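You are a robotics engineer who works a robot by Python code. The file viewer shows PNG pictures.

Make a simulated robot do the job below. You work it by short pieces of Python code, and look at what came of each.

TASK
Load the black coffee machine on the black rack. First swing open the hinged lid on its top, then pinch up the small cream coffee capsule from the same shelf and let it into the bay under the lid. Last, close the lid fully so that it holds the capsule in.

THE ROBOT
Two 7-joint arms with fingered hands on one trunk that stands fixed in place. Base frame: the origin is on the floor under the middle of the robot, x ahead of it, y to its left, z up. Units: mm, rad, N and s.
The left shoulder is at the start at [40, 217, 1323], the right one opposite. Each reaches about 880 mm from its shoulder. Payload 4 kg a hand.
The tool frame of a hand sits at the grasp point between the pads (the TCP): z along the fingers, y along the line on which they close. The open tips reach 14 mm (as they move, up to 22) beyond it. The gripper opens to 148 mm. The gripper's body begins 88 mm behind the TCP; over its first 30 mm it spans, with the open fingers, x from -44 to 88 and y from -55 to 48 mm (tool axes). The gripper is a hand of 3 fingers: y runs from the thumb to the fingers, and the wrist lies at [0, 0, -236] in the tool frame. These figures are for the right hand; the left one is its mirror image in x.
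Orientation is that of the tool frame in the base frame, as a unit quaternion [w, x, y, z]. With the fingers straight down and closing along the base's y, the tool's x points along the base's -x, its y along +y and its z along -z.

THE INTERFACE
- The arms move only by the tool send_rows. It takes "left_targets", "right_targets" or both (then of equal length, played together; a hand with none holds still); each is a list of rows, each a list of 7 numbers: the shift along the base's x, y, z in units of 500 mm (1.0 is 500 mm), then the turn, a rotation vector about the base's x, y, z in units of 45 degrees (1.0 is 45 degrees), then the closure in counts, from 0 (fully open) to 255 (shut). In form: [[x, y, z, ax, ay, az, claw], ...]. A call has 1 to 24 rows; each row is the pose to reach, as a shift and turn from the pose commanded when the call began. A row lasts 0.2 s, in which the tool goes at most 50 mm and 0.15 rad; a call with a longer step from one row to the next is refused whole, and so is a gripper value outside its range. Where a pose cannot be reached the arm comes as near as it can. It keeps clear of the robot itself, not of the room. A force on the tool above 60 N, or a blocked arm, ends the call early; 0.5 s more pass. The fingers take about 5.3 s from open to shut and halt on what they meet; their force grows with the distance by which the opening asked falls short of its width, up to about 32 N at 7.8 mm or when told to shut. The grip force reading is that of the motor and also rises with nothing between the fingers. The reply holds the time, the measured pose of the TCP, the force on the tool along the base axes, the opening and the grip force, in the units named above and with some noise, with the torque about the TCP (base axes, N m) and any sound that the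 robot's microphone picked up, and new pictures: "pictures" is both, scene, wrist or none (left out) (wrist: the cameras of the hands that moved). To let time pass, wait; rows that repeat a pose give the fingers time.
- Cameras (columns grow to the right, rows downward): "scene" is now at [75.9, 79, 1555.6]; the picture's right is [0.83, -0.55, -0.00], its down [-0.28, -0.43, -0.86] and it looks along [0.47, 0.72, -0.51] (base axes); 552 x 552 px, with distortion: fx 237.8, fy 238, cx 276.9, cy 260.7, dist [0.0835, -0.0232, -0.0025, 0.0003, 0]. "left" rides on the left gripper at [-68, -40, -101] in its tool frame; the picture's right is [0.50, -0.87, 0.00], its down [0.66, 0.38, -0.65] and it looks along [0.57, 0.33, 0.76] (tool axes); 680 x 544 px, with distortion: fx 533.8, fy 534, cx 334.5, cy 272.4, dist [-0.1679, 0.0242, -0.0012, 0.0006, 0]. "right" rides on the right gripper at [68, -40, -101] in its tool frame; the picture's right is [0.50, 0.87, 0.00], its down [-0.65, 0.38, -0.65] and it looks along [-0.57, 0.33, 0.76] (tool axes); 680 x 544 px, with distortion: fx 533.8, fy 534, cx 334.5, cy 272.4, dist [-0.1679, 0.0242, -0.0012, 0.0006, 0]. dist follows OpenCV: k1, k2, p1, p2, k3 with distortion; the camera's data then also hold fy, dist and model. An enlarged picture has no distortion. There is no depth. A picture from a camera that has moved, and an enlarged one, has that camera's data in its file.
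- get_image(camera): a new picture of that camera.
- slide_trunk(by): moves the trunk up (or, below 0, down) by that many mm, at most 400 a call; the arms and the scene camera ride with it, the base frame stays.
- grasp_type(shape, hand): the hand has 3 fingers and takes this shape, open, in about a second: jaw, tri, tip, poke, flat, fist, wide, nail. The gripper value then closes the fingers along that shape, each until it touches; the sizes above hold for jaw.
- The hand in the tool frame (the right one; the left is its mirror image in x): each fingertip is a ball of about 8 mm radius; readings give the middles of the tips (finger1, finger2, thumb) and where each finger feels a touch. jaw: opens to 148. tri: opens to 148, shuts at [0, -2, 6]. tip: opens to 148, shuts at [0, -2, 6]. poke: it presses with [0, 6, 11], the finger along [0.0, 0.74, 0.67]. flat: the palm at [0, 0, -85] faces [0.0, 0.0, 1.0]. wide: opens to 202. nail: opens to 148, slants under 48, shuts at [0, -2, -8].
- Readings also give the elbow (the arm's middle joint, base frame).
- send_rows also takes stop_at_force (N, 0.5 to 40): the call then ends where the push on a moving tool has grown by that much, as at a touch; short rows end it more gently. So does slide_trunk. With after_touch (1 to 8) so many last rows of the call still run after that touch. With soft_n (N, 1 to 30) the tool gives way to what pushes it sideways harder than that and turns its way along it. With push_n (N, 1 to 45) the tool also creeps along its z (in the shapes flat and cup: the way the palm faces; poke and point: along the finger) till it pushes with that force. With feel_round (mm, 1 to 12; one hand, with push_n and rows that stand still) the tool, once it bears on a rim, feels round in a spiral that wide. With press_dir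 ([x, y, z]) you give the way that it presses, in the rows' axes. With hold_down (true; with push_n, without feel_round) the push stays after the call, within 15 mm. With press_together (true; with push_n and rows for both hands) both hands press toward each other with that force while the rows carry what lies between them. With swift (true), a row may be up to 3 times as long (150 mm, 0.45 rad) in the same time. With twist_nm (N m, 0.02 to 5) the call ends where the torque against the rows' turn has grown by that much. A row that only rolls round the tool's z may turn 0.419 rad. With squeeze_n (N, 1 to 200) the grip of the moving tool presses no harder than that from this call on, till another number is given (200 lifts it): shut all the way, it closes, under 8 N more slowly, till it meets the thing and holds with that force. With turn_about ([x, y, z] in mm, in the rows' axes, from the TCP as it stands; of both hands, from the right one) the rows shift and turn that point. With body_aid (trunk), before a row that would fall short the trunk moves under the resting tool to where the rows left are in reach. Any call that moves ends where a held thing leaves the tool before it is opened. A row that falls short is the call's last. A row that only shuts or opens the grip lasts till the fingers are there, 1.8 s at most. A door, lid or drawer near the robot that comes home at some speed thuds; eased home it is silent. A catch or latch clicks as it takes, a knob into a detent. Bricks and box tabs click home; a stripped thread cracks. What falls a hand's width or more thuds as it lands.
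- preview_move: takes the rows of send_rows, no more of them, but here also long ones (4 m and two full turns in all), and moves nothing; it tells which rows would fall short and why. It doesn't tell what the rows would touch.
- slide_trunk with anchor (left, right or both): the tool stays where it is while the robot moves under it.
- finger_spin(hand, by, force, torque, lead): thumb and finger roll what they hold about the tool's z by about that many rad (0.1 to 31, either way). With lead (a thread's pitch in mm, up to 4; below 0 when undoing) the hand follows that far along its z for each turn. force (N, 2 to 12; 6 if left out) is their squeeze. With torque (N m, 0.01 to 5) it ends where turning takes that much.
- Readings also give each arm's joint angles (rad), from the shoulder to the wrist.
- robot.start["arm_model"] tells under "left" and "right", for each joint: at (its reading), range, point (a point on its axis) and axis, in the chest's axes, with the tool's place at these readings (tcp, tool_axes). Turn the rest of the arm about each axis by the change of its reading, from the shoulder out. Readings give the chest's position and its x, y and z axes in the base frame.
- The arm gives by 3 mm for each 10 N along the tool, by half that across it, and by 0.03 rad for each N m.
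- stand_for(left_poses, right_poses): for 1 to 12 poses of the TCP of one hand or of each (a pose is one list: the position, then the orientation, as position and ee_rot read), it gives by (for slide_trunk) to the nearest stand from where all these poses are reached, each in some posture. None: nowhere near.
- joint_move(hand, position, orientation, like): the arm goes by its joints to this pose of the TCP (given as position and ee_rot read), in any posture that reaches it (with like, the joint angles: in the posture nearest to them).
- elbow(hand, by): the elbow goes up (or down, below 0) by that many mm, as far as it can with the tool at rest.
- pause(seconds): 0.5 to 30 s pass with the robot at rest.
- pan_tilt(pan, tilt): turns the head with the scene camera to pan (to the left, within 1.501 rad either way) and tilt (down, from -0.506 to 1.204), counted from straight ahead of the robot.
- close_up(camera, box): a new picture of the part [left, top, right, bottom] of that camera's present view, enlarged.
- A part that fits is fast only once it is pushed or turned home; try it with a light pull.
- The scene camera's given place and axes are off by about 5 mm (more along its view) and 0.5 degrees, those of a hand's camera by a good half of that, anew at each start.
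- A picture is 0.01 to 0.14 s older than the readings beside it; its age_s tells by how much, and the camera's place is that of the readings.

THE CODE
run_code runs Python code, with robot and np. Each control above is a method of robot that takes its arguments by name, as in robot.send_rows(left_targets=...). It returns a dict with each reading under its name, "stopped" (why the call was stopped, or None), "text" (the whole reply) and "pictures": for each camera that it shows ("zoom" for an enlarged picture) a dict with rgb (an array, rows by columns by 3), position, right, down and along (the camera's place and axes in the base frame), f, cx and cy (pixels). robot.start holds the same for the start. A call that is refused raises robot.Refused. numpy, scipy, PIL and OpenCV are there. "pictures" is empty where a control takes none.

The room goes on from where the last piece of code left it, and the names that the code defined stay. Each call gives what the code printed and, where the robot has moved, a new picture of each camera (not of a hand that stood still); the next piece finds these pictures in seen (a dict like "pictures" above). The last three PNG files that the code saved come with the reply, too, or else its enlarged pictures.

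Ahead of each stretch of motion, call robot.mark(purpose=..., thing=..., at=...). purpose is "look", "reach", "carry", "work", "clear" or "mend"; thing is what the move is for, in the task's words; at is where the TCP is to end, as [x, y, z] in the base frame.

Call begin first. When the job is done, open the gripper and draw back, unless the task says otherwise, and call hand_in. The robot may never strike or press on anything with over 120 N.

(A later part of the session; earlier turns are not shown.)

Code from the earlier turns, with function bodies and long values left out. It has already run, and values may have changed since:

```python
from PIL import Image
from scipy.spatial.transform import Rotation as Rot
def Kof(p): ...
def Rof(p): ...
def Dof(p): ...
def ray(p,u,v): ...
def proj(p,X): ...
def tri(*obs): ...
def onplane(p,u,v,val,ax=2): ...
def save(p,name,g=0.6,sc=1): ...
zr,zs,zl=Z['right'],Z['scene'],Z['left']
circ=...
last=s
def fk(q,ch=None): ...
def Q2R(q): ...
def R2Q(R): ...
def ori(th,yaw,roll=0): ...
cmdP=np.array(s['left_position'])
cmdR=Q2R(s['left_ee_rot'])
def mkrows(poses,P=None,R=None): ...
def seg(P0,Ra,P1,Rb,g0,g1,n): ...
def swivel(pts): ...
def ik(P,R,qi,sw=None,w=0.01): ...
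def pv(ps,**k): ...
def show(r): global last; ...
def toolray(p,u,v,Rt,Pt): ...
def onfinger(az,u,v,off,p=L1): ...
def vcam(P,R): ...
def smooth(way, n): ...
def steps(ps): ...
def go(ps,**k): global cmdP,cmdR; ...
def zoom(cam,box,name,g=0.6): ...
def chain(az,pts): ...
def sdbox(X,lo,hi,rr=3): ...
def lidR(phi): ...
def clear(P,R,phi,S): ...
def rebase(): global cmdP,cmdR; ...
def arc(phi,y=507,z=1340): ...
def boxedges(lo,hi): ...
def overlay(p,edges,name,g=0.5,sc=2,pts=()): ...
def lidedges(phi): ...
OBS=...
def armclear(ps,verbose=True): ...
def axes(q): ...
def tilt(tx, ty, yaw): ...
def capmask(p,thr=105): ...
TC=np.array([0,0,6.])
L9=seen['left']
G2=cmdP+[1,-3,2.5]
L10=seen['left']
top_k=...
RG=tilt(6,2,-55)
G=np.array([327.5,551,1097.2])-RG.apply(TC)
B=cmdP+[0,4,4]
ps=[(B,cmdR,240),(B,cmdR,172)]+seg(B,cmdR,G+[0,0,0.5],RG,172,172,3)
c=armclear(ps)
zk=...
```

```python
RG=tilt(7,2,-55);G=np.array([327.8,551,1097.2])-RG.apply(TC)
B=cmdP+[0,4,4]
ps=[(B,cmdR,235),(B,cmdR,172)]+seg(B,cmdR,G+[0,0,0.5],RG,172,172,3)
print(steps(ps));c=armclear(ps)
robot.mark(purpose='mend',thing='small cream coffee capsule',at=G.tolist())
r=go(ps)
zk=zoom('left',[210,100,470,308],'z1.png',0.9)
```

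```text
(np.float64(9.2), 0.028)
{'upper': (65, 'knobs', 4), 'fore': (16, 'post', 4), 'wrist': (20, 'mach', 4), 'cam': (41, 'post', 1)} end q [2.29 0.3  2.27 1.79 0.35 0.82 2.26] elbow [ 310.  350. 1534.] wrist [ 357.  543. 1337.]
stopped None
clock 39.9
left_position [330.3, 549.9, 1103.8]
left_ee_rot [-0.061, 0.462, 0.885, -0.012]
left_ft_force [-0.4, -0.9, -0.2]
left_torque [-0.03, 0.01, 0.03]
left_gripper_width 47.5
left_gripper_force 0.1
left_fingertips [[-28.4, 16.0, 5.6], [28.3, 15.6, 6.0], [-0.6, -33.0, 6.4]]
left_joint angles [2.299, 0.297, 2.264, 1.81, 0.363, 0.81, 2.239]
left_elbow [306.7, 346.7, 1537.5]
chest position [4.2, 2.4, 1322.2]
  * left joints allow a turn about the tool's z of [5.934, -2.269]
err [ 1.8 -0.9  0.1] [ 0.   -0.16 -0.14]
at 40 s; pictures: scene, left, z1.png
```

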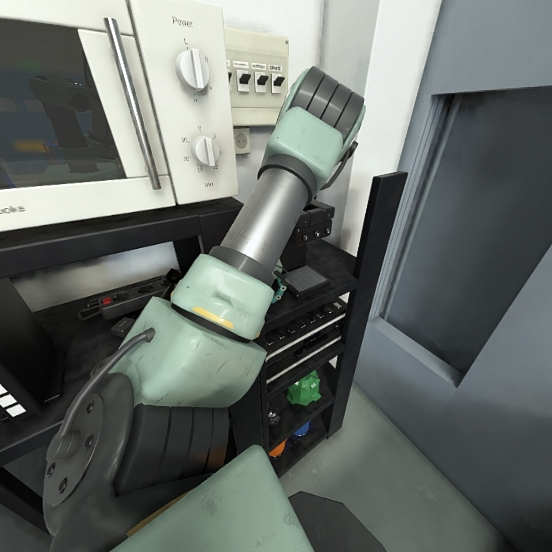

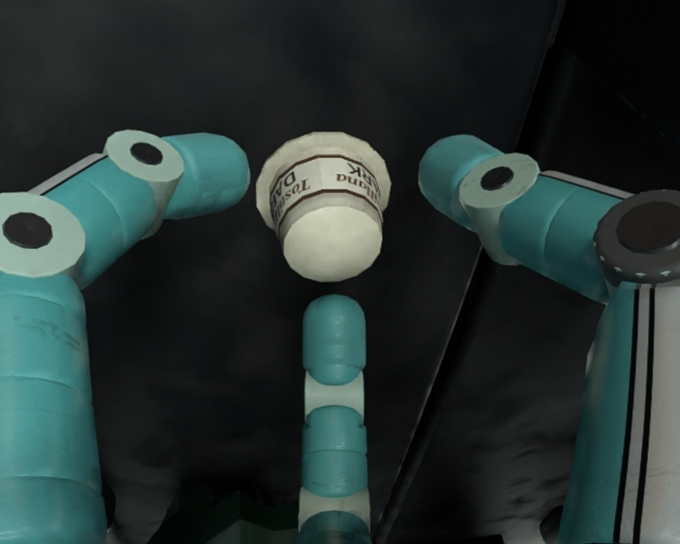

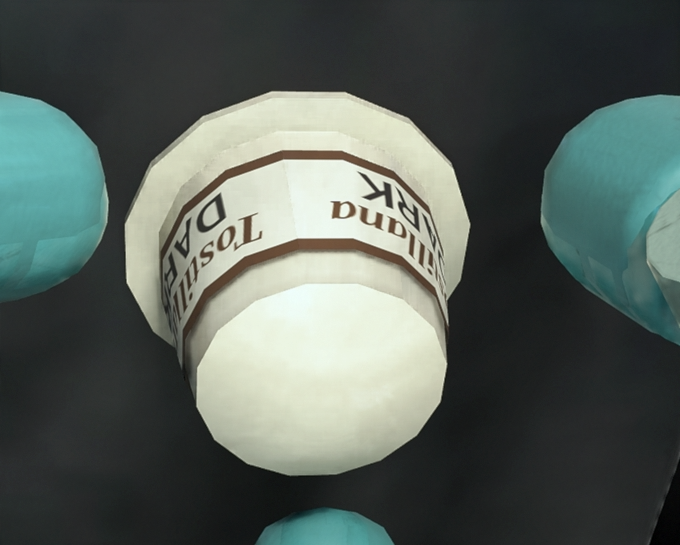

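```python
rebase()
top_k=[(302,285),(354,284),(402,299),(434,326),(448,364),(442,404),(414,440),(375,464),(329,475),(285,475),(244,464),(213,440),(196,404),(198,362),(221,325),(256,298)]
print(circ(np.array([onplane(zk,u,v,1104) for u,v in top_k])),(cmdP+cmdR.apply(last['left_fingertips'])).mean(0))
robot.mark(purpose='mend',thing='small cream coffee capsule',at=cmdP.tolist())
r=go([(cmdP,cmdR,213)],squeeze_n=12)
zk=zoom('left',[210,100,470,308],'z1.png',0.9)
```

```text
(array([330.163, 551.615]), np.float64(12.1977035378304)) [ 329.337  549.652 1097.86 ]
stopped None
clock 41.8
left_position [330.4, 550.0, 1103.9]
left_ee_rot [-0.061, 0.462, 0.885, -0.013]
left_ft_force [-0.1, 0.9, -0.3]
left_torque [0.02, -0.03, 0.0]
left_gripper_width 26.7
left_gripper_force 11.4
left_fingertips [[-15.4, 8.4, 5.3], [15.9, 9.5, 3.5], [-0.2, -18.5, 5.1]]
left_joint angles [2.3, 0.297, 2.264, 1.808, 0.361, 0.812, 2.239]
left_elbow [307.7, 345.2, 1538.5]
chest position [4.1, 2.5, 1322.2]
  * left_mean force [-0.06, -0.05, 0.05]
  * left_touch [[-11.0, 6.5, 6.1], [11.0, 6.8, 5.2], [-0.8, -14.2, 6.3]]
  * right_mean force [-0.11, -0.08, 0.01]
  * left joints allow a turn about the tool's z of [5.934, -2.269]
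err [0.1 0.1 0.1] [-0.1   0.05  0.01]
at 42 s; pictures: scene, left, z1.png
```

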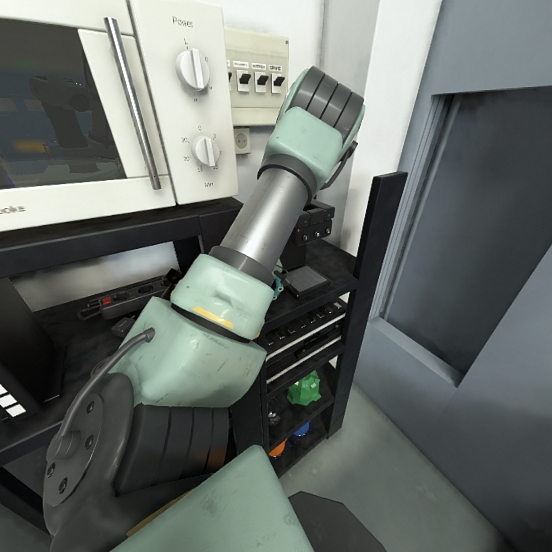

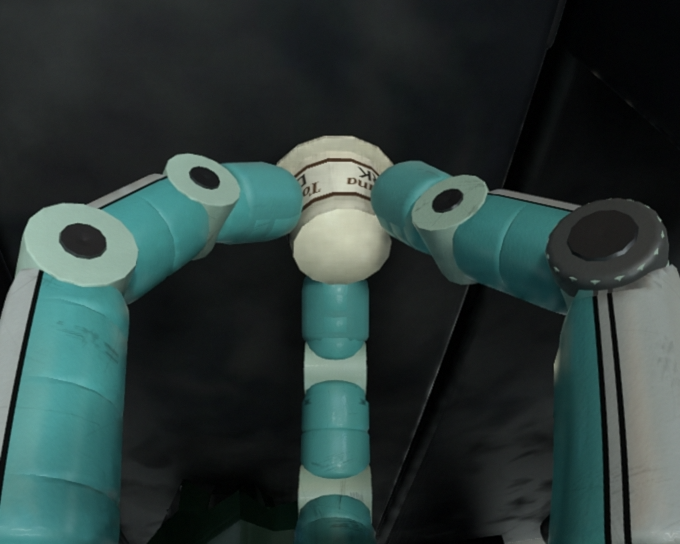

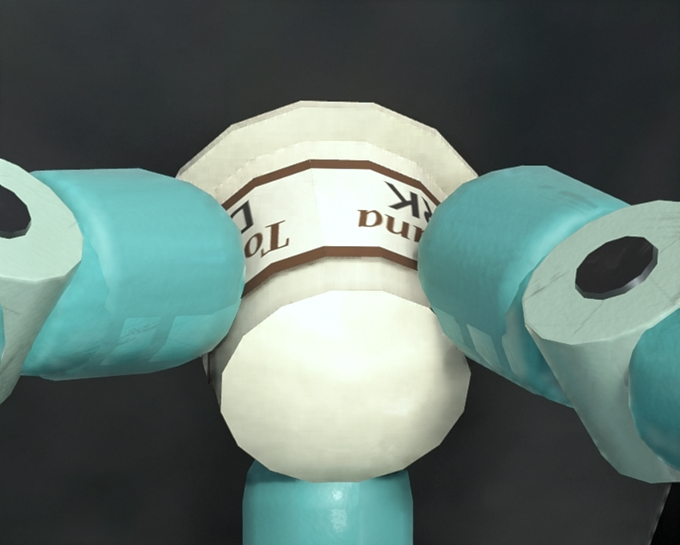

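```python
rebase();RGr=cmdR;CAPAX=RGr.inv().apply([0,0,1.])
HAND=np.vstack([chain(a,[(19,5,9),(33,-10,10),(48,-40,13),(37,-90,14)]) for a in(30,150,-90)]+[np.array([[0,0,14,21.]])])
def handclear(ps,S=HAND,skip=('shelf',)):
    return [round(float(min((sdbox(P+R.apply(S[:,:3]),*OBS[k],0)-S[:,3]).min() for k in OBS if k not in skip))) for P,R,g in ps]
RBay=Rot.from_euler('z',-50,degrees=True)*RGr
PBay=np.array([491,566.5,1384.])-RBay.apply([0,0,6])*[1,1,0]
way=[(cmdP,cmdR,213),(np.array([335,543,1155.]),tilt(6,4,-56),213),(np.array([354,515,1275.]),tilt(2,10,-65),213),(np.array([383,510,1372.]),tilt(1,11,-80),213),(np.array([440,537,1396.]),tilt(1,10,-94),213),(PBay,RBay,213)]
ps=smooth(way,18)
t=pv(ps);print(t,steps(ps));c=armclear(ps);h=handclear(ps);print(h)
if t.startswith('every') and c>=12 and min(h)>=8:
    robot.mark(purpose='carry',thing='small cream coffee capsule',at=[491,566,1356])
    r=go(ps)
    zm=zoom('left',[190,50,490,290],'z1.png',0.6)
```

```text
every row is in reach (np.float64(26.0), 0.072)
{'upper': (43, 'knobs', 17), 'fore': (18, 'mwshelf', 0), 'wrist': (21, 'mach', 0), 'cam': (45, 'post', 0)} end q [ 2.32  0.36  2.33  0.54 -0.49  2.15  1.38] elbow [ 298.  369. 1535.] wrist [ 503.  539. 1618.]
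[10, 10, 11, 13, 16, 18, 21, 24, 27, 32, 33, 27, 22, 20, 21, 19, 15, 9]
stopped None
clock 46.9
left_position [490.2, 564.9, 1382.5]
left_ee_rot [-0.061, 0.791, 0.609, 0.014]
left_ft_force [0.2, -0.6, 0.1]
left_torque [0.02, -0.02, 0.02]
left_gripper_width 27.5
left_gripper_force 11.9
left_fingertips [[-15.3, 8.8, 4.5], [15.9, 9.5, 3.5], [0.1, -18.9, 4.2]]
left_joint angles [2.318, 0.319, 2.176, 0.609, -0.332, 2.122, 1.333]
left_elbow [300.0, 354.5, 1539.9]
chest position [4.4, 2.2, 1322.4]
  * left_touch [[-10.7, 6.3, 6.3], [11.0, 7.2, 4.9], [-1.6, -13.7, 4.9]]
  * left joints allow a turn about the tool's z of [4.363, -2.443]
err [-1.1 -0.9 -1.5] [ 0.03 -0.    0.32]
at 47 s; pictures: scene, left, z1.png
```

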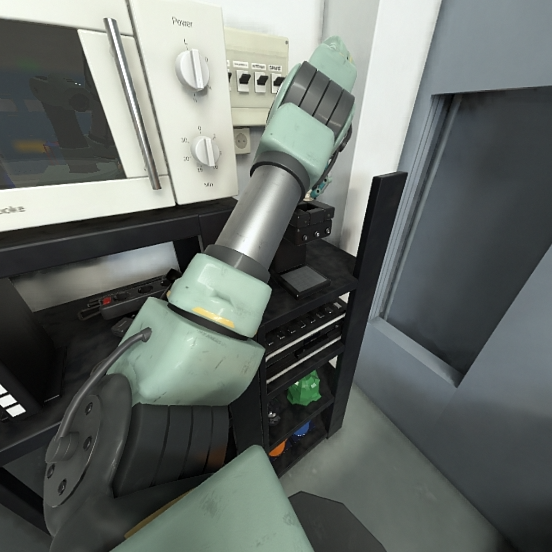

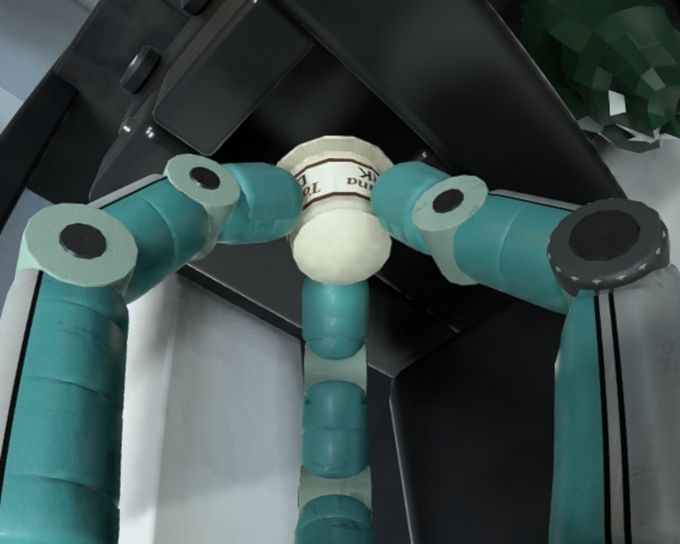

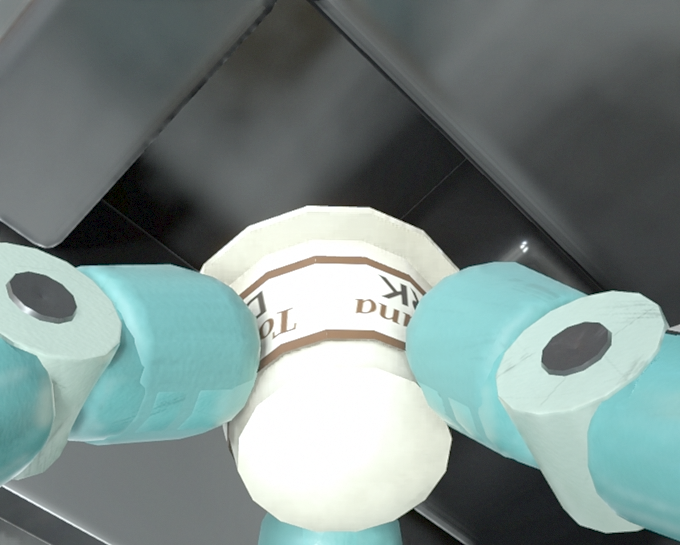

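```python
L11=seen['left'];rebase()
overlay(L11,boxedges([467.5,543,1309],[514.5,590,1340]),'z1.png',0.5)
for z in (1338,1341,1344): print(z,'front edge',[onplane(zm,u,v,z)[:2].round(1) for u,v in [(70,235),(150,146),(265,18)]],'left edge',[onplane(zm,u,v,z)[:2].round(1) for u,v in [(325,17),(465,158),(560,250)]],'back',onplane(zm,523,250,z)[:2].round(1),onplane(zm,420,510,z)[:2].round(1))
for z in (1306,1309,1312): print(z,'floor back',onplane(zm,435,190,z)[:2].round(1),'floor right',onplane(zm,140,231,z)[:2].round(1))
fl=[(202,270),(247,229),(308,208),(372,209),(424,232),(458,268)]
tp=[(290,380),(338,368),(385,373),(426,396),(452,440),(445,474),(420,505),(381,525),(336,531),(290,523),(254,502),(237,468),(238,432),(256,402)]
for dz in (-3,0,3): print(circ(np.array([onplane(zm,u,v,1360+dz) for u,v in fl])),circ(np.array([onplane(zm,u,v,1383+dz) for u,v in tp])))
print('lampR',onplane(L11,124,131,1320.4),'grip centre',cmdP+cmdR.apply([0,0,5.5]))
zn=zoom('scene',[285,175,355,245],'z2.png',0.7)
```

```text
1338 front edge [array([511.5, 544.2]), array([494.3, 544.1]), array([472.3, 543.9])] left edge [array([467.2, 549.2]), array([467.5, 576.5]), array([467.4, 598.1])] back [471.1 593.9] [515.4 621.1]
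1341 front edge [array([510. , 543.3]), array([493.2, 543.2]), array([471.6, 543. ])] left edge [array([466.7, 548.2]), array([467. , 574.9]), array([466.8, 596. ])] back [470.4 591.9] [513.8 618.5]
1344 front edge [array([508.5, 542.3]), array([492.1, 542.2]), array([471. , 542.1])] left edge [array([466.1, 547.2]), array([466.4, 573.3]), array([466.3, 593.9])] back [469.8 589.9] [512.3 616. ]
1306 floor back [480.6 594.4] floor right [519.1 562.4]
1309 floor back [480.  592.7] floor right [517.7 561.3]
1312 floor back [479.3 591.1] floor right [516.4 560.2]
(array([492.707, 571.933]), np.float64(19.126524159885765)) (array([493.279, 571.622]), np.float64(12.618492384668807))
(array([491.456, 570.179]), np.float64(18.66266342843503)) (array([491.724, 569.477]), np.float64(12.242569076301729))
(array([490.204, 568.425]), np.float64(18.19880269697499)) (array([490.17 , 567.331]), np.float64(11.86664576792468))
lampR [ 534.151  521.779 1320.4  ] grip centre [ 489.913  565.524 1377.043]
at 47 s; pictures: z1.png, z2.png
```

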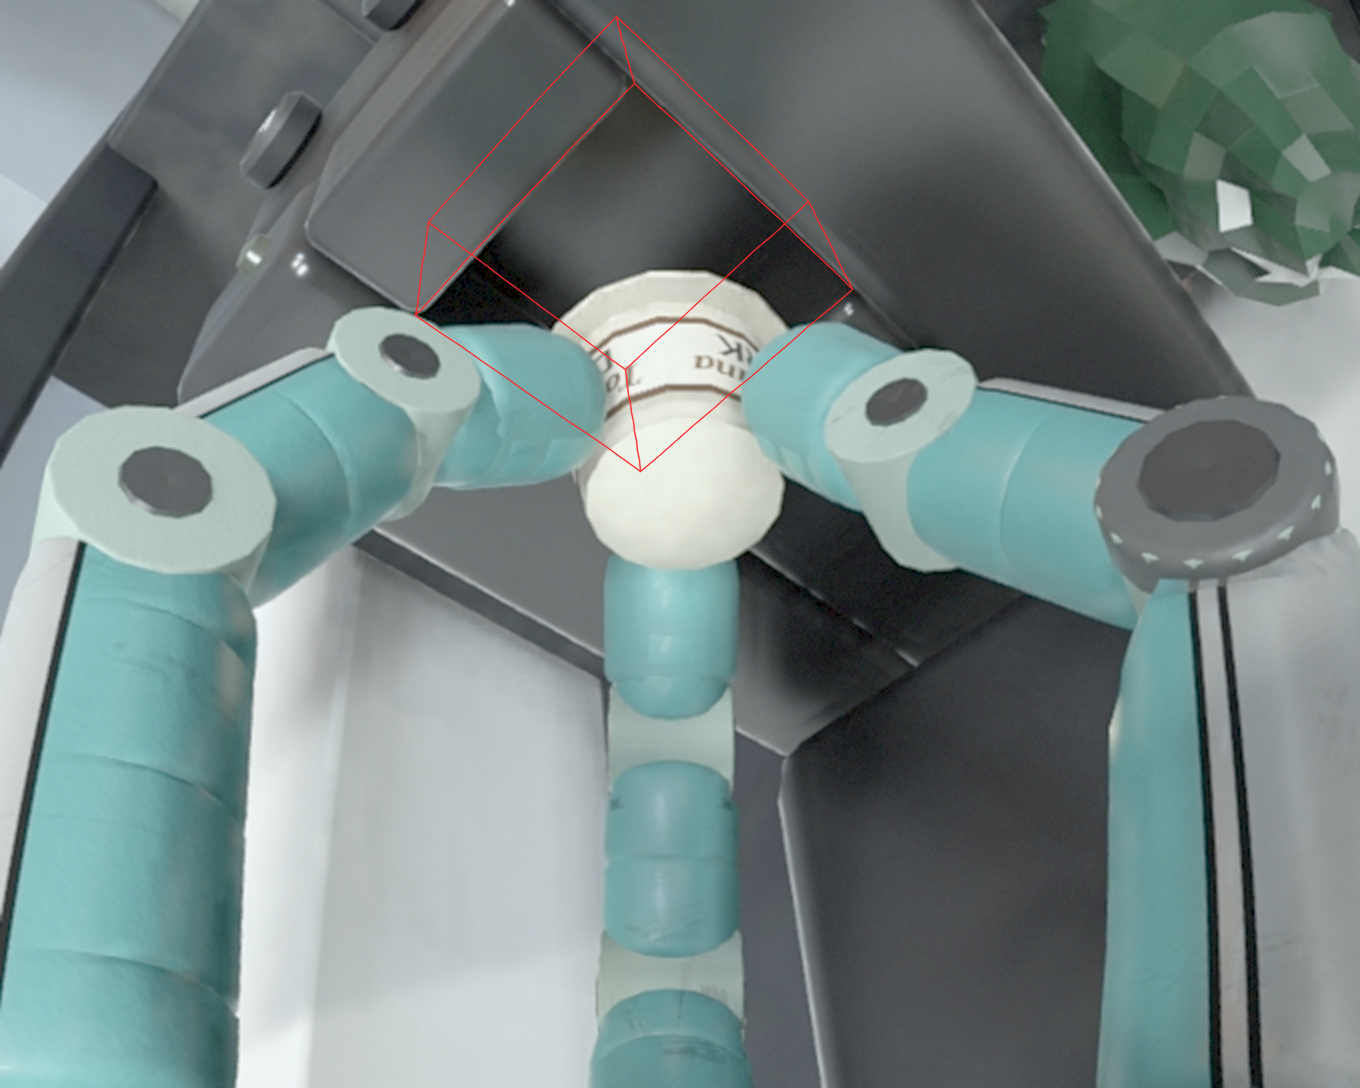

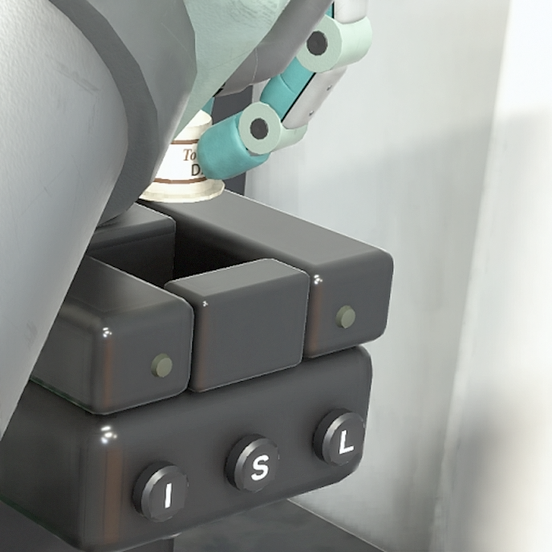

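```python
ps=[(cmdP+[0,-1.8,-12],cmdR,213),(cmdP+[0,-1.8,-22],cmdR,213),(cmdP+[0,-1.8,-26],cmdR,213),(cmdP+[0,-1.8,-29],cmdR,213)]
robot.mark(purpose='carry',thing='small cream coffee capsule',at=ps[-1][0].tolist())
r=go(ps,stop_at_force=2.5)
zm=zoom('left',[190,50,490,290],'z1.png',0.6)
zn=zoom('scene',[285,175,355,245],'z2.png',0.7)
```

```text
stopped None
clock 48.9
left_position [490.3, 565.0, 1353.9]
left_ee_rot [-0.061, 0.791, 0.609, 0.014]
left_ft_force [-0.3, -0.5, 0.0]
left_torque [-0.03, 0.0, -0.02]
left_gripper_width 27.3
left_gripper_force 11.4
left_fingertips [[-15.7, 8.3, 3.7], [15.9, 9.5, 3.5], [-0.8, -20.0, 4.9]]
left_joint angles [2.306, 0.26, 2.122, 0.784, -0.169, 1.946, 1.37]
left_elbow [308.6, 333.0, 1545.9]
chest position [4.6, 2.5, 1322.7]
  * left_touch [[-11.0, 5.6, 5.7], [11.2, 7.5, 5.1], [-0.7, -14.6, 5.0]]
  * left joints allow a turn about the tool's z of [4.538, -2.443]
err [0.1 1.9 0.4] [0. 0. 0.]
at 49 s; pictures: scene, left, z1.png, z2.png
```

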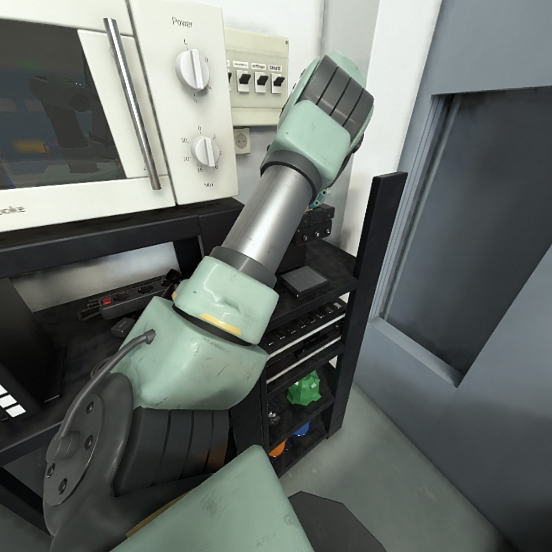

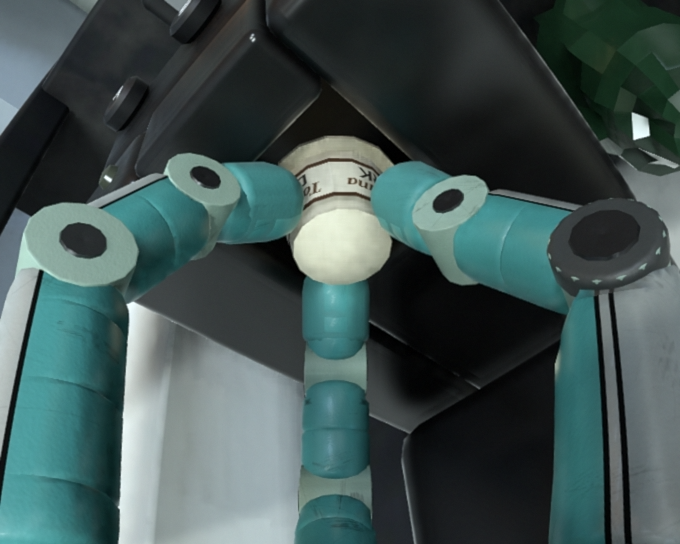

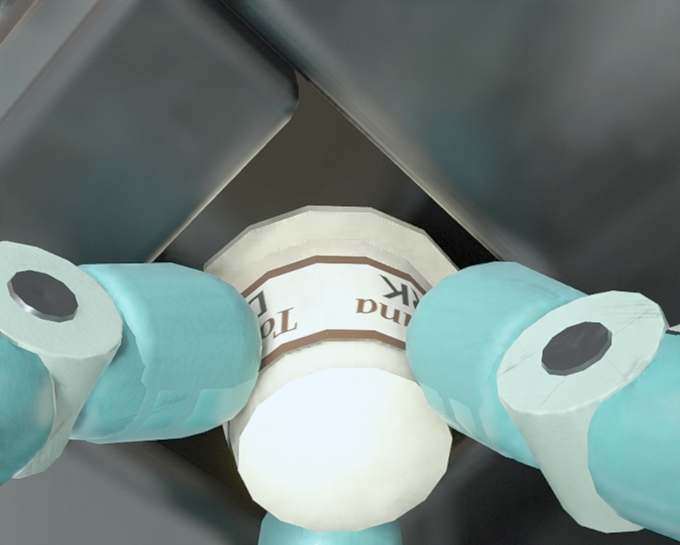

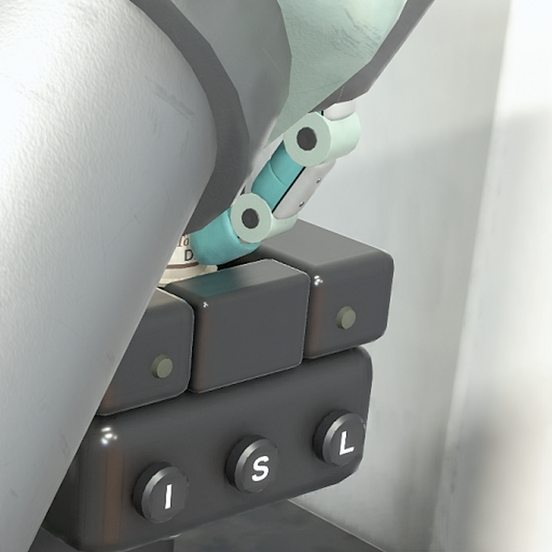

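```python
rebase()
ps=[(cmdP,cmdR,197),(cmdP+[0,0,4],cmdR,190),(cmdP+[0,-3,30],cmdR,184)]
robot.mark(purpose='clear',thing='small cream coffee capsule',at=ps[-1][0].tolist())
r=go(ps)
zm=zoom('left',[190,0,490,240],'z1.png',0.7)
```

```text
stopped None
clock 51.1
left_position [488.8, 561.6, 1385.5]
left_ee_rot [-0.06, 0.791, 0.609, 0.013]
left_ft_force [0.1, -0.6, -0.2]
left_torque [0.03, 0.02, 0.0]
left_gripper_width 41.7
left_gripper_force 0.1
left_fingertips [[-25.0, 14.4, 6.6], [23.2, 14.0, 6.6], [0.3, -27.5, 6.1]]
left_joint angles [2.311, 0.29, 2.1, 0.642, -0.262, 2.122, 1.302]
left_elbow [304.3, 346.5, 1544.6]
chest position [4.5, 2.5, 1322.7]
  * left joints allow a turn about the tool's z of [4.363, -2.443]
err [-1.5 -0.4  1.6] [-0.16  0.02  0.01]
at 51 s; pictures: scene, left, z1.png
```

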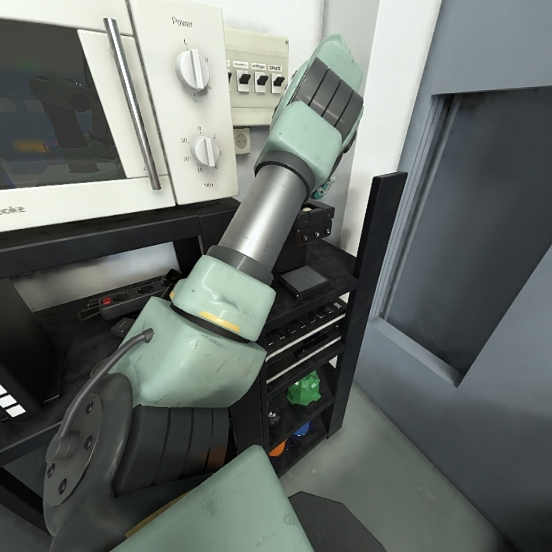

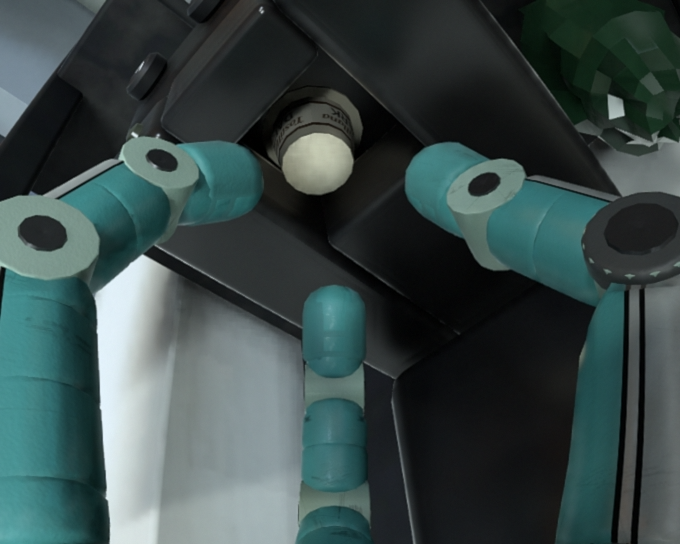

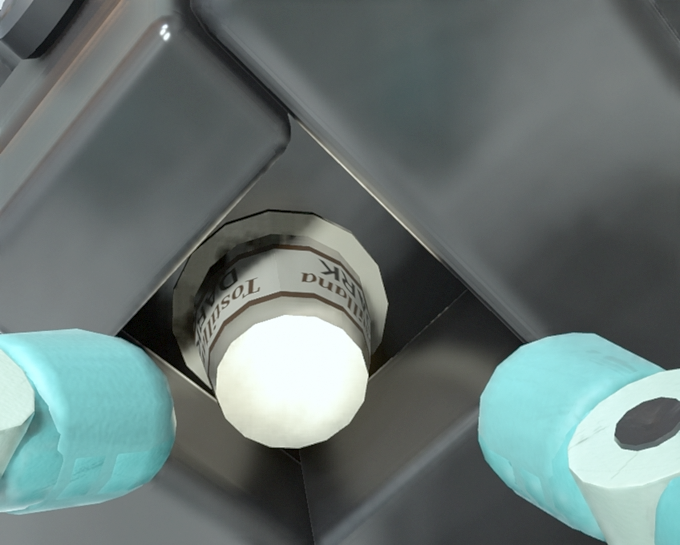

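```python
tp=[(288,315),(320,318),(348,335),(365,358),(368,390),(357,417),(333,437),(302,448),(270,447),(240,433),(221,410),(215,380),(225,348),(252,324)]
for z in (1331,1335,1339): print(z,circ(np.array([onplane(zm,u,v,z) for u,v in tp])))
rebase();HG=np.array([491,659,1344.])
RC=ori(40,-10,-60);F2=np.array([41.5,24,6.]);gC=117
OBS['lid']=([431,648,1340],[551,684,1486]);OBS['tab']=([460,652,1480],[522,667,1509])
def hk(p,R=RC): return np.array(p,float)-R.apply(F2)
way=[(cmdP,cmdR,184),(np.array([487,552,1450.]),ori(24,-14,-74),155),(hk([491,632,1529],ori(38,-10,-62)),ori(38,-10,-62),125),(hk([491,674,1528]),RC,gC),(hk([491,682,1502]),RC,gC)]
ps=smooth(way,13)
HO=np.vstack([chain(a,[(48,6,9),(57,-12,10),(60,-45,13),(37,-90,14)]) for a in(30,150,-90)])
t=pv(ps);print(t,steps(ps));c=armclear(ps);h=handclear(ps,HO);print(h)
if t.startswith('every') and c>=15 and min(h)>=2:
    robot.mark(purpose='reach',thing='hinged lid of the coffee machine',at=ps[-1][0].tolist())
    r=go(ps)
    overlay(robot.get_image(camera='left')['pictures']['left'],lidedges(86),'z1.png',0.6)
```

```text
1331 (array([495.755, 570.728]), np.float64(11.838121316248253))
1335 (array([494.242, 568.733]), np.float64(11.522016608212427))
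1339 (array([492.729, 566.737]), np.float64(11.205911900144603))
every row is in reach (np.float64(28.1), 0.089)
{'upper': (77, 'knobs', 0), 'fore': (86, 'knobs', 0), 'wrist': (33, 'tab', 12), 'cam': (102, 'lid', 12)} end q [2.33 0.07 1.76 0.95 0.19 1.37 2.07] elbow [ 308.  274. 1568.] wrist [ 458.  493. 1656.]
[34, 40, 41, 43, 44, 45, 46, 44, 37, 24, 15, 11, 4]
stopped None
clock 55.1
left_position [486.8, 637.9, 1475.9]
left_ee_rot [-0.148, 0.542, 0.767, 0.311]
left_ft_force [-0.2, -0.1, 0.6]
left_torque [0.01, -0.02, -0.02]
left_gripper_width 80.0
left_gripper_force 0.0
left_fingertips [[-42.3, 23.6, 6.1], [40.7, 24.1, 6.4], [-0.1, -47.9, 6.1]]
left_joint angles [2.339, 0.056, 1.766, 0.979, 0.178, 1.356, 2.07]
left_elbow [304.5, 269.3, 1569.6]
chest position [4.7, 1.9, 1322.0]
  * left joints allow a turn about the tool's z of [5.585, -1.92]
err [ 2.9 -4.1  0.1] [ 0.35  0.39 -0.33]
at 55 s; pictures: scene, left, z1.png
```

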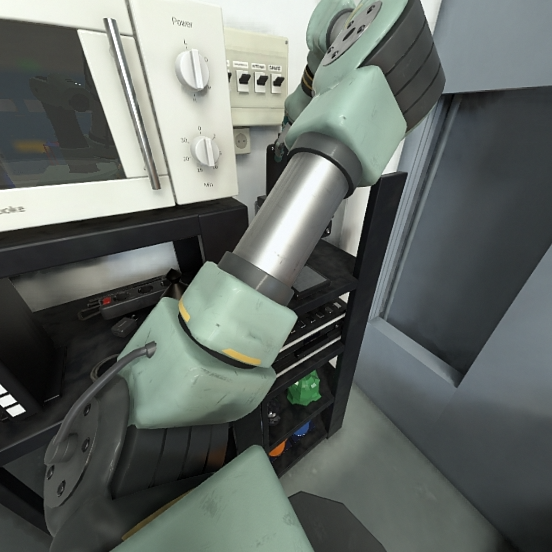

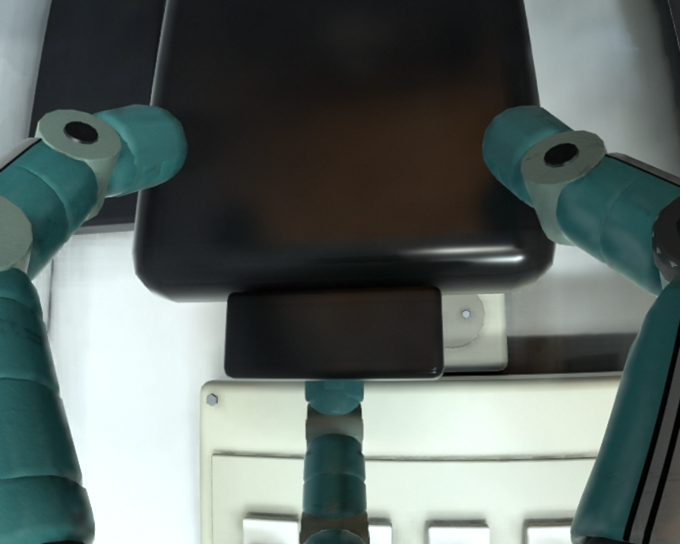

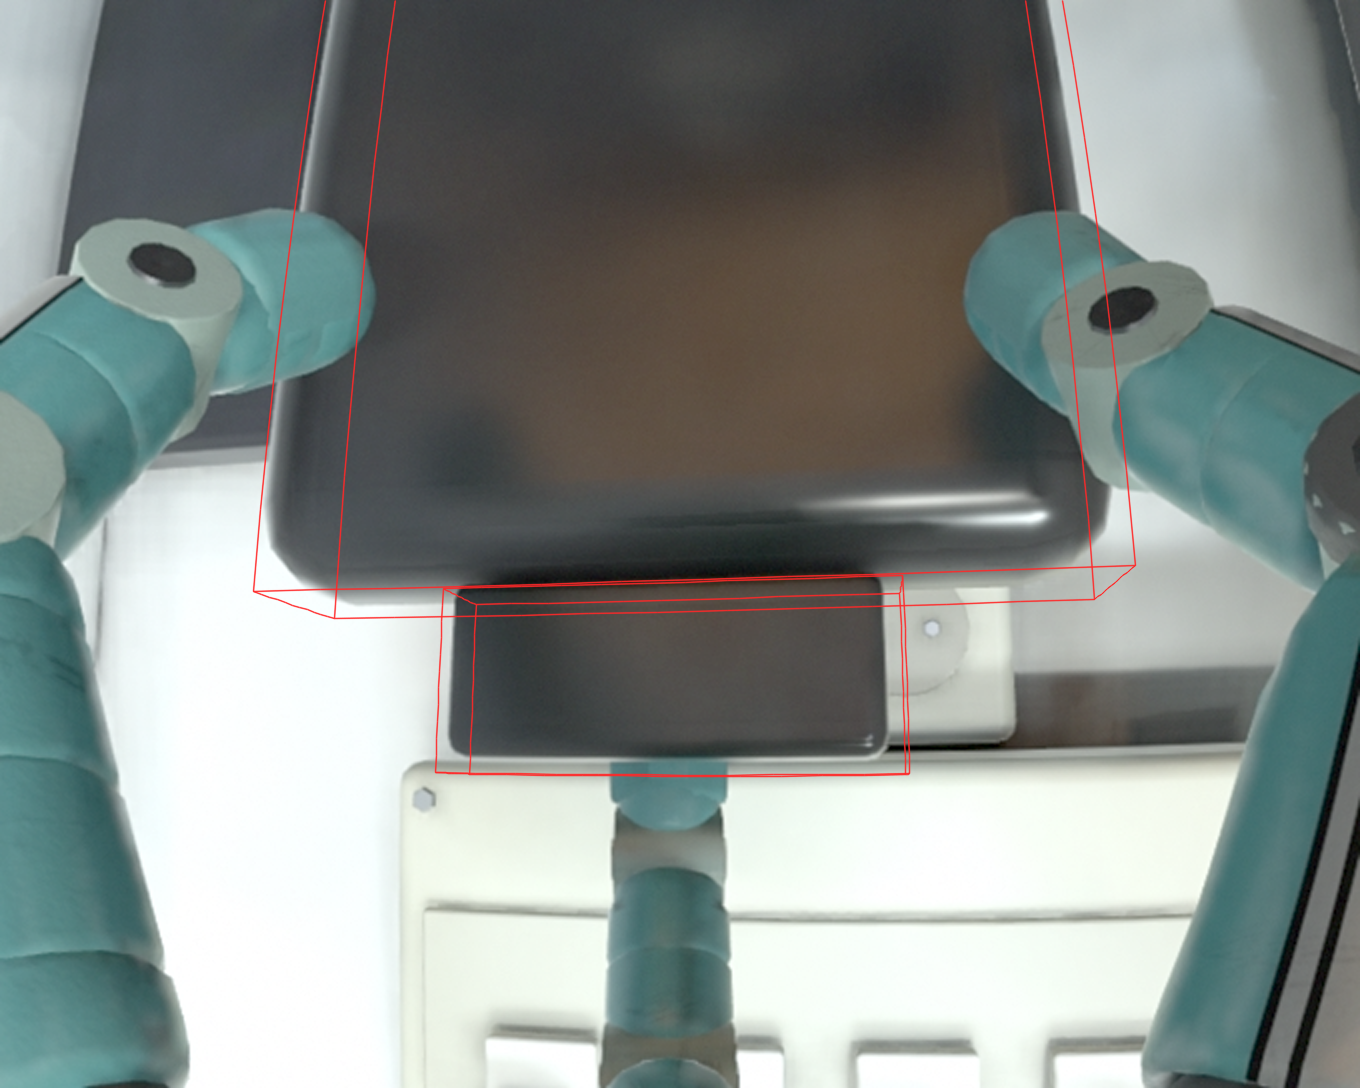

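```python
rebase()
fs=[80,72,63,54,45,36,28,20,13,8]
ps=[]
for f in fs:
    R=ori(25+15*f/86,-10,-60);ps.append((hk(arc(f,y=507.5,z=1370.5),R),R,gC))
t=pv(ps);print(t,steps(ps));c=armclear(ps)
if t.startswith('every'):
    robot.mark(purpose='work',thing='hinged lid of the coffee machine',at=hk(arc(0,y=507.5,z=1370.5),R).tolist())
    r=go(ps)
    zn=zoom('scene',[285,165,365,245],'z2.png',0.7)
```

```text
every row is in reach (np.float64(24.5), 0.027)
{'upper': (144, 'handle', 0), 'fore': (120, 'mw', 0), 'wrist': (52, 'tab', 0), 'cam': (125, 'lid', 0)} end q [ 2.33 -0.3   1.9   1.47  0.3   1.37  2.08] elbow [ 308.  135. 1560.] wrist [ 465.  365. 1586.]
stopped None
clock 58.0
left_position [482.8, 469.3, 1373.1]
left_ee_rot [-0.096, 0.557, 0.798, 0.208]
left_ft_force [0.5, 0.1, 0.5]
left_torque [0.02, -0.02, 0.01]
left_gripper_width 80.1
left_gripper_force 0.0
left_fingertips [[-42.3, 23.6, 6.1], [42.7, 24.1, 6.0], [-0.1, -47.9, 6.1]]
left_joint angles [2.342, -0.307, 1.911, 1.496, 0.305, 1.346, 2.089]
left_elbow [302.6, 131.2, 1563.8]
chest position [4.3, -0.2, 1321.6]
  * left joints allow a turn about the tool's z of [5.76, -2.094]
err [-0.2  1.5 -2.3] [ 0.07 -0.15  0.14]
at 58 s; pictures: scene, left, z2.png
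```

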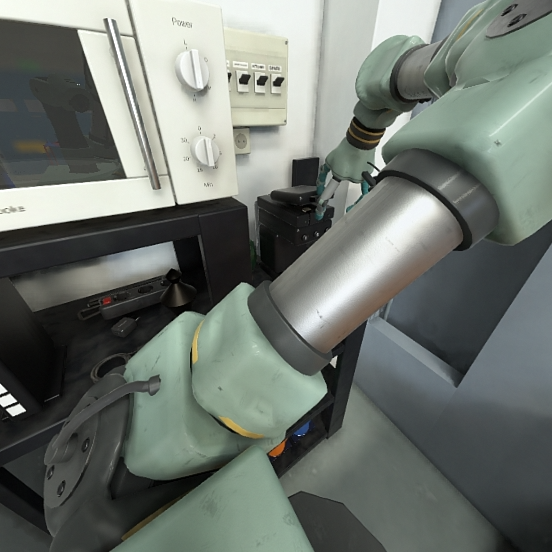

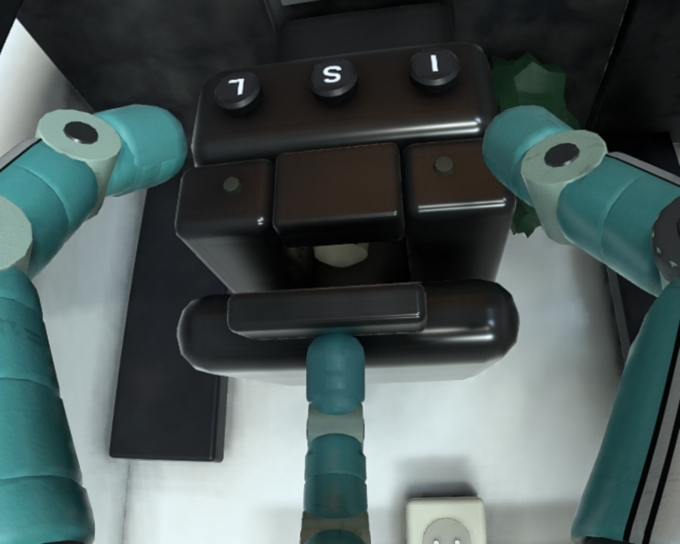

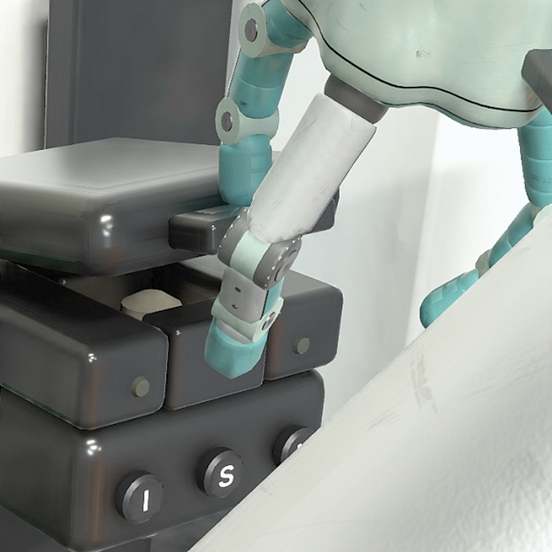

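```python
rebase()
ps=[(cmdP+[0,-0.1*d,-d],cmdR,gC) for d in (8,14,18,20.5,22.5,24.5,26.5,28.5)]
print(pv(ps))
robot.mark(purpose='work',thing='hinged lid of the coffee machine',at=(cmdP+[0,-2,-22]).tolist())
r=go(ps,stop_at_force=7)
zn=zoom('scene',[265,165,345,245],'z2.png',0.7)
```

```text
every row is in reach
stopped None
clock 60.3
left_position [481.5, 464.0, 1349.8]
left_ee_rot [-0.098, 0.557, 0.797, 0.214]
left_ft_force [0.0, -5.0, 4.7]
left_torque [0.3, -0.01, -0.06]
left_gripper_width 80.6
left_gripper_force 0.1
left_fingertips [[-42.3, 23.6, 6.1], [42.4, 24.0, 5.6], [-0.1, -47.9, 6.1]]
left_joint angles [2.377, -0.311, 2.03, 1.573, 0.293, 1.196, 2.192]
left_elbow [295.2, 128.8, 1574.0]
chest position [4.4, -0.6, 1322.4]
  * left_touch [None, [46.8, 24.5, 13.2], None]
  * left joints allow a turn about the tool's z of [5.76, 0.0]
  * heard thud
err [-1.3 -2.4  5.2] [ 0.7  -0.19 -0.08]
at 60 s; pictures: scene, left, z2.png
```

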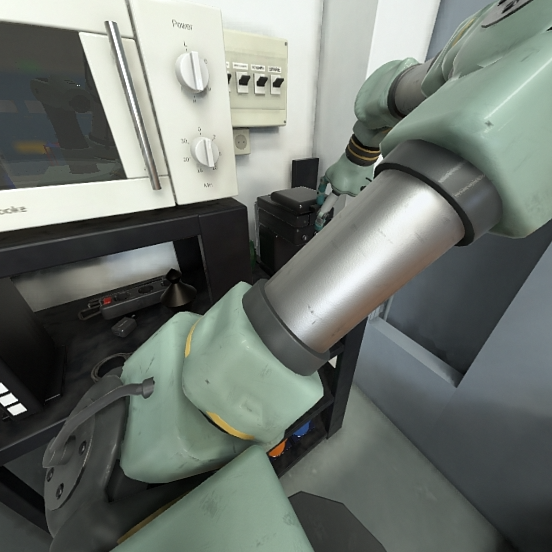

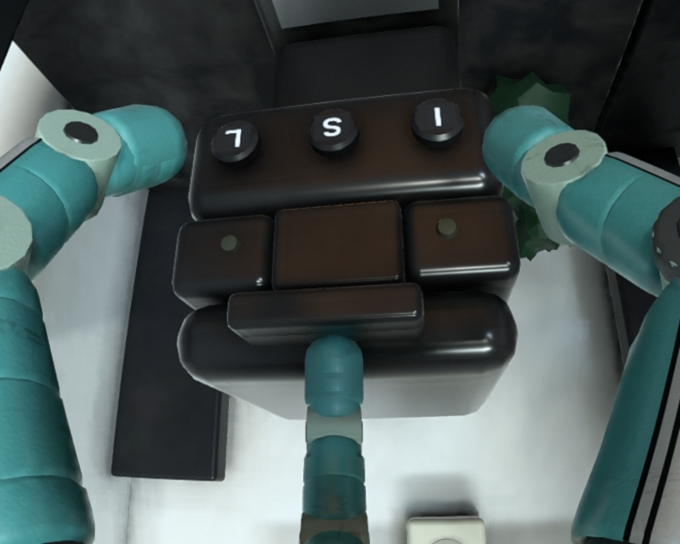

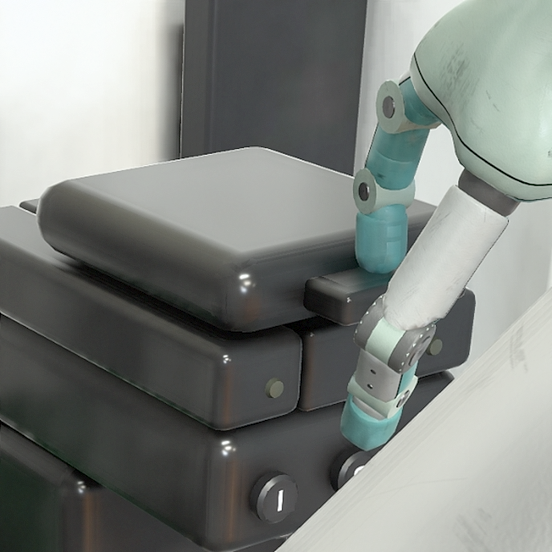

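```python
zq=zoom('scene',[255,170,385,310],'z0.png',0.6)
a=np.hstack([zs['rgb'][70:300,160:350],zq['rgb'][70:300,160:350]])
Image.fromarray(((a/255.)**0.6*255).astype('uint8')).resize((1140,690),Image.LANCZOS).save('z1.png')
print('start',onplane(zs,260,152,497,1)-onplane(zs,221,202,519,1),'now',onplane(zn,349,301,497,1)-onplane(zn,276,388,519,1))
L12=seen['left'];print('tab BF',onplane(L12,235,293,496,1),onplane(L12,414,284,496,1),'lamps',onplane(L12,228,241,519,1),onplane(L12,447,225,519,1))
```

```text
start [  9.798 -22.     37.608] now [ 12.518 -22.     37.137]
tab BF [ 519.048  496.    1349.06 ] [ 464.84   496.    1349.437] lamps [ 532.305  519.    1319.773] [ 452.631  519.    1319.844]
at 60 s; pictures: z0.png, z1.png
```

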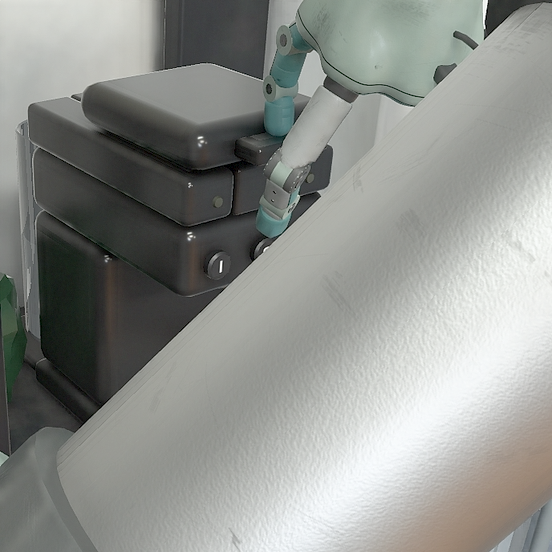

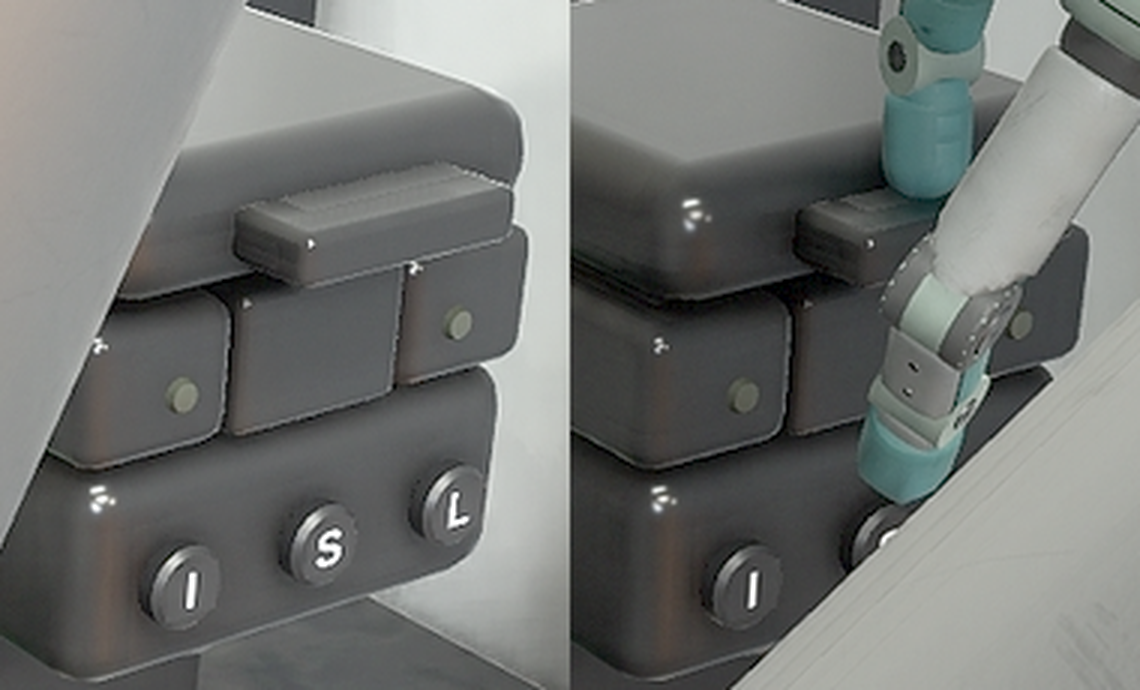

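```python
rebase()
PE=np.array([470,425,1470.])
ps=smooth([(cmdP,cmdR,gC),(cmdP+[0,-6,35],cmdR,100),(PE,ori(17,-10,-60),0)],8)
t=pv(ps);print(t,steps(ps));c=armclear(ps)
if t.startswith('every'):
    robot.mark(purpose='clear',thing='hinged lid of the coffee machine',at=PE.tolist())
    r=go(ps)
    zq=zoom('scene',[255,170,385,310],'z0.png',0.6)
    zr2=zoom('right',[500,270,680,450],'z1.png',0.6)
```

```text
every row is in reach (np.float64(16.2), 0.038)
{'upper': (176, 'handle', 7), 'fore': (176, 'mw', 7), 'wrist': (97, 'mach', 0), 'cam': (155, 'mach', 0)} end q [ 2.51 -0.19  2.03  1.13 -0.1   1.87  2.04] elbow [ 266.  173. 1610.] wrist [ 458.  357. 1695.]
stopped None
clock 62.5
left_position [470.7, 427.8, 1467.0]
left_ee_rot [-0.062, 0.566, 0.812, 0.127]
left_ft_force [0.5, -0.8, 1.1]
left_torque [0.02, -0.04, 0.0]
left_gripper_width 147.9
left_gripper_force 0.0
left_fingertips [[-70.8, 41.1, 5.4], [69.8, 41.4, 5.6], [-0.4, -82.7, 6.2]]
left_joint angles [2.534, -0.178, 2.061, 1.141, -0.126, 1.871, 2.063]
left_elbow [254.8, 177.7, 1612.1]
chest position [3.9, 0.9, 1322.7]
  * left joints allow a turn about the tool's z of [5.411, -1.92]
err [ 0.7  2.8 -3. ] [-0.7   0.38  0.28]
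at 63 s; pictures: scene, left, z0.png, z1.png
```

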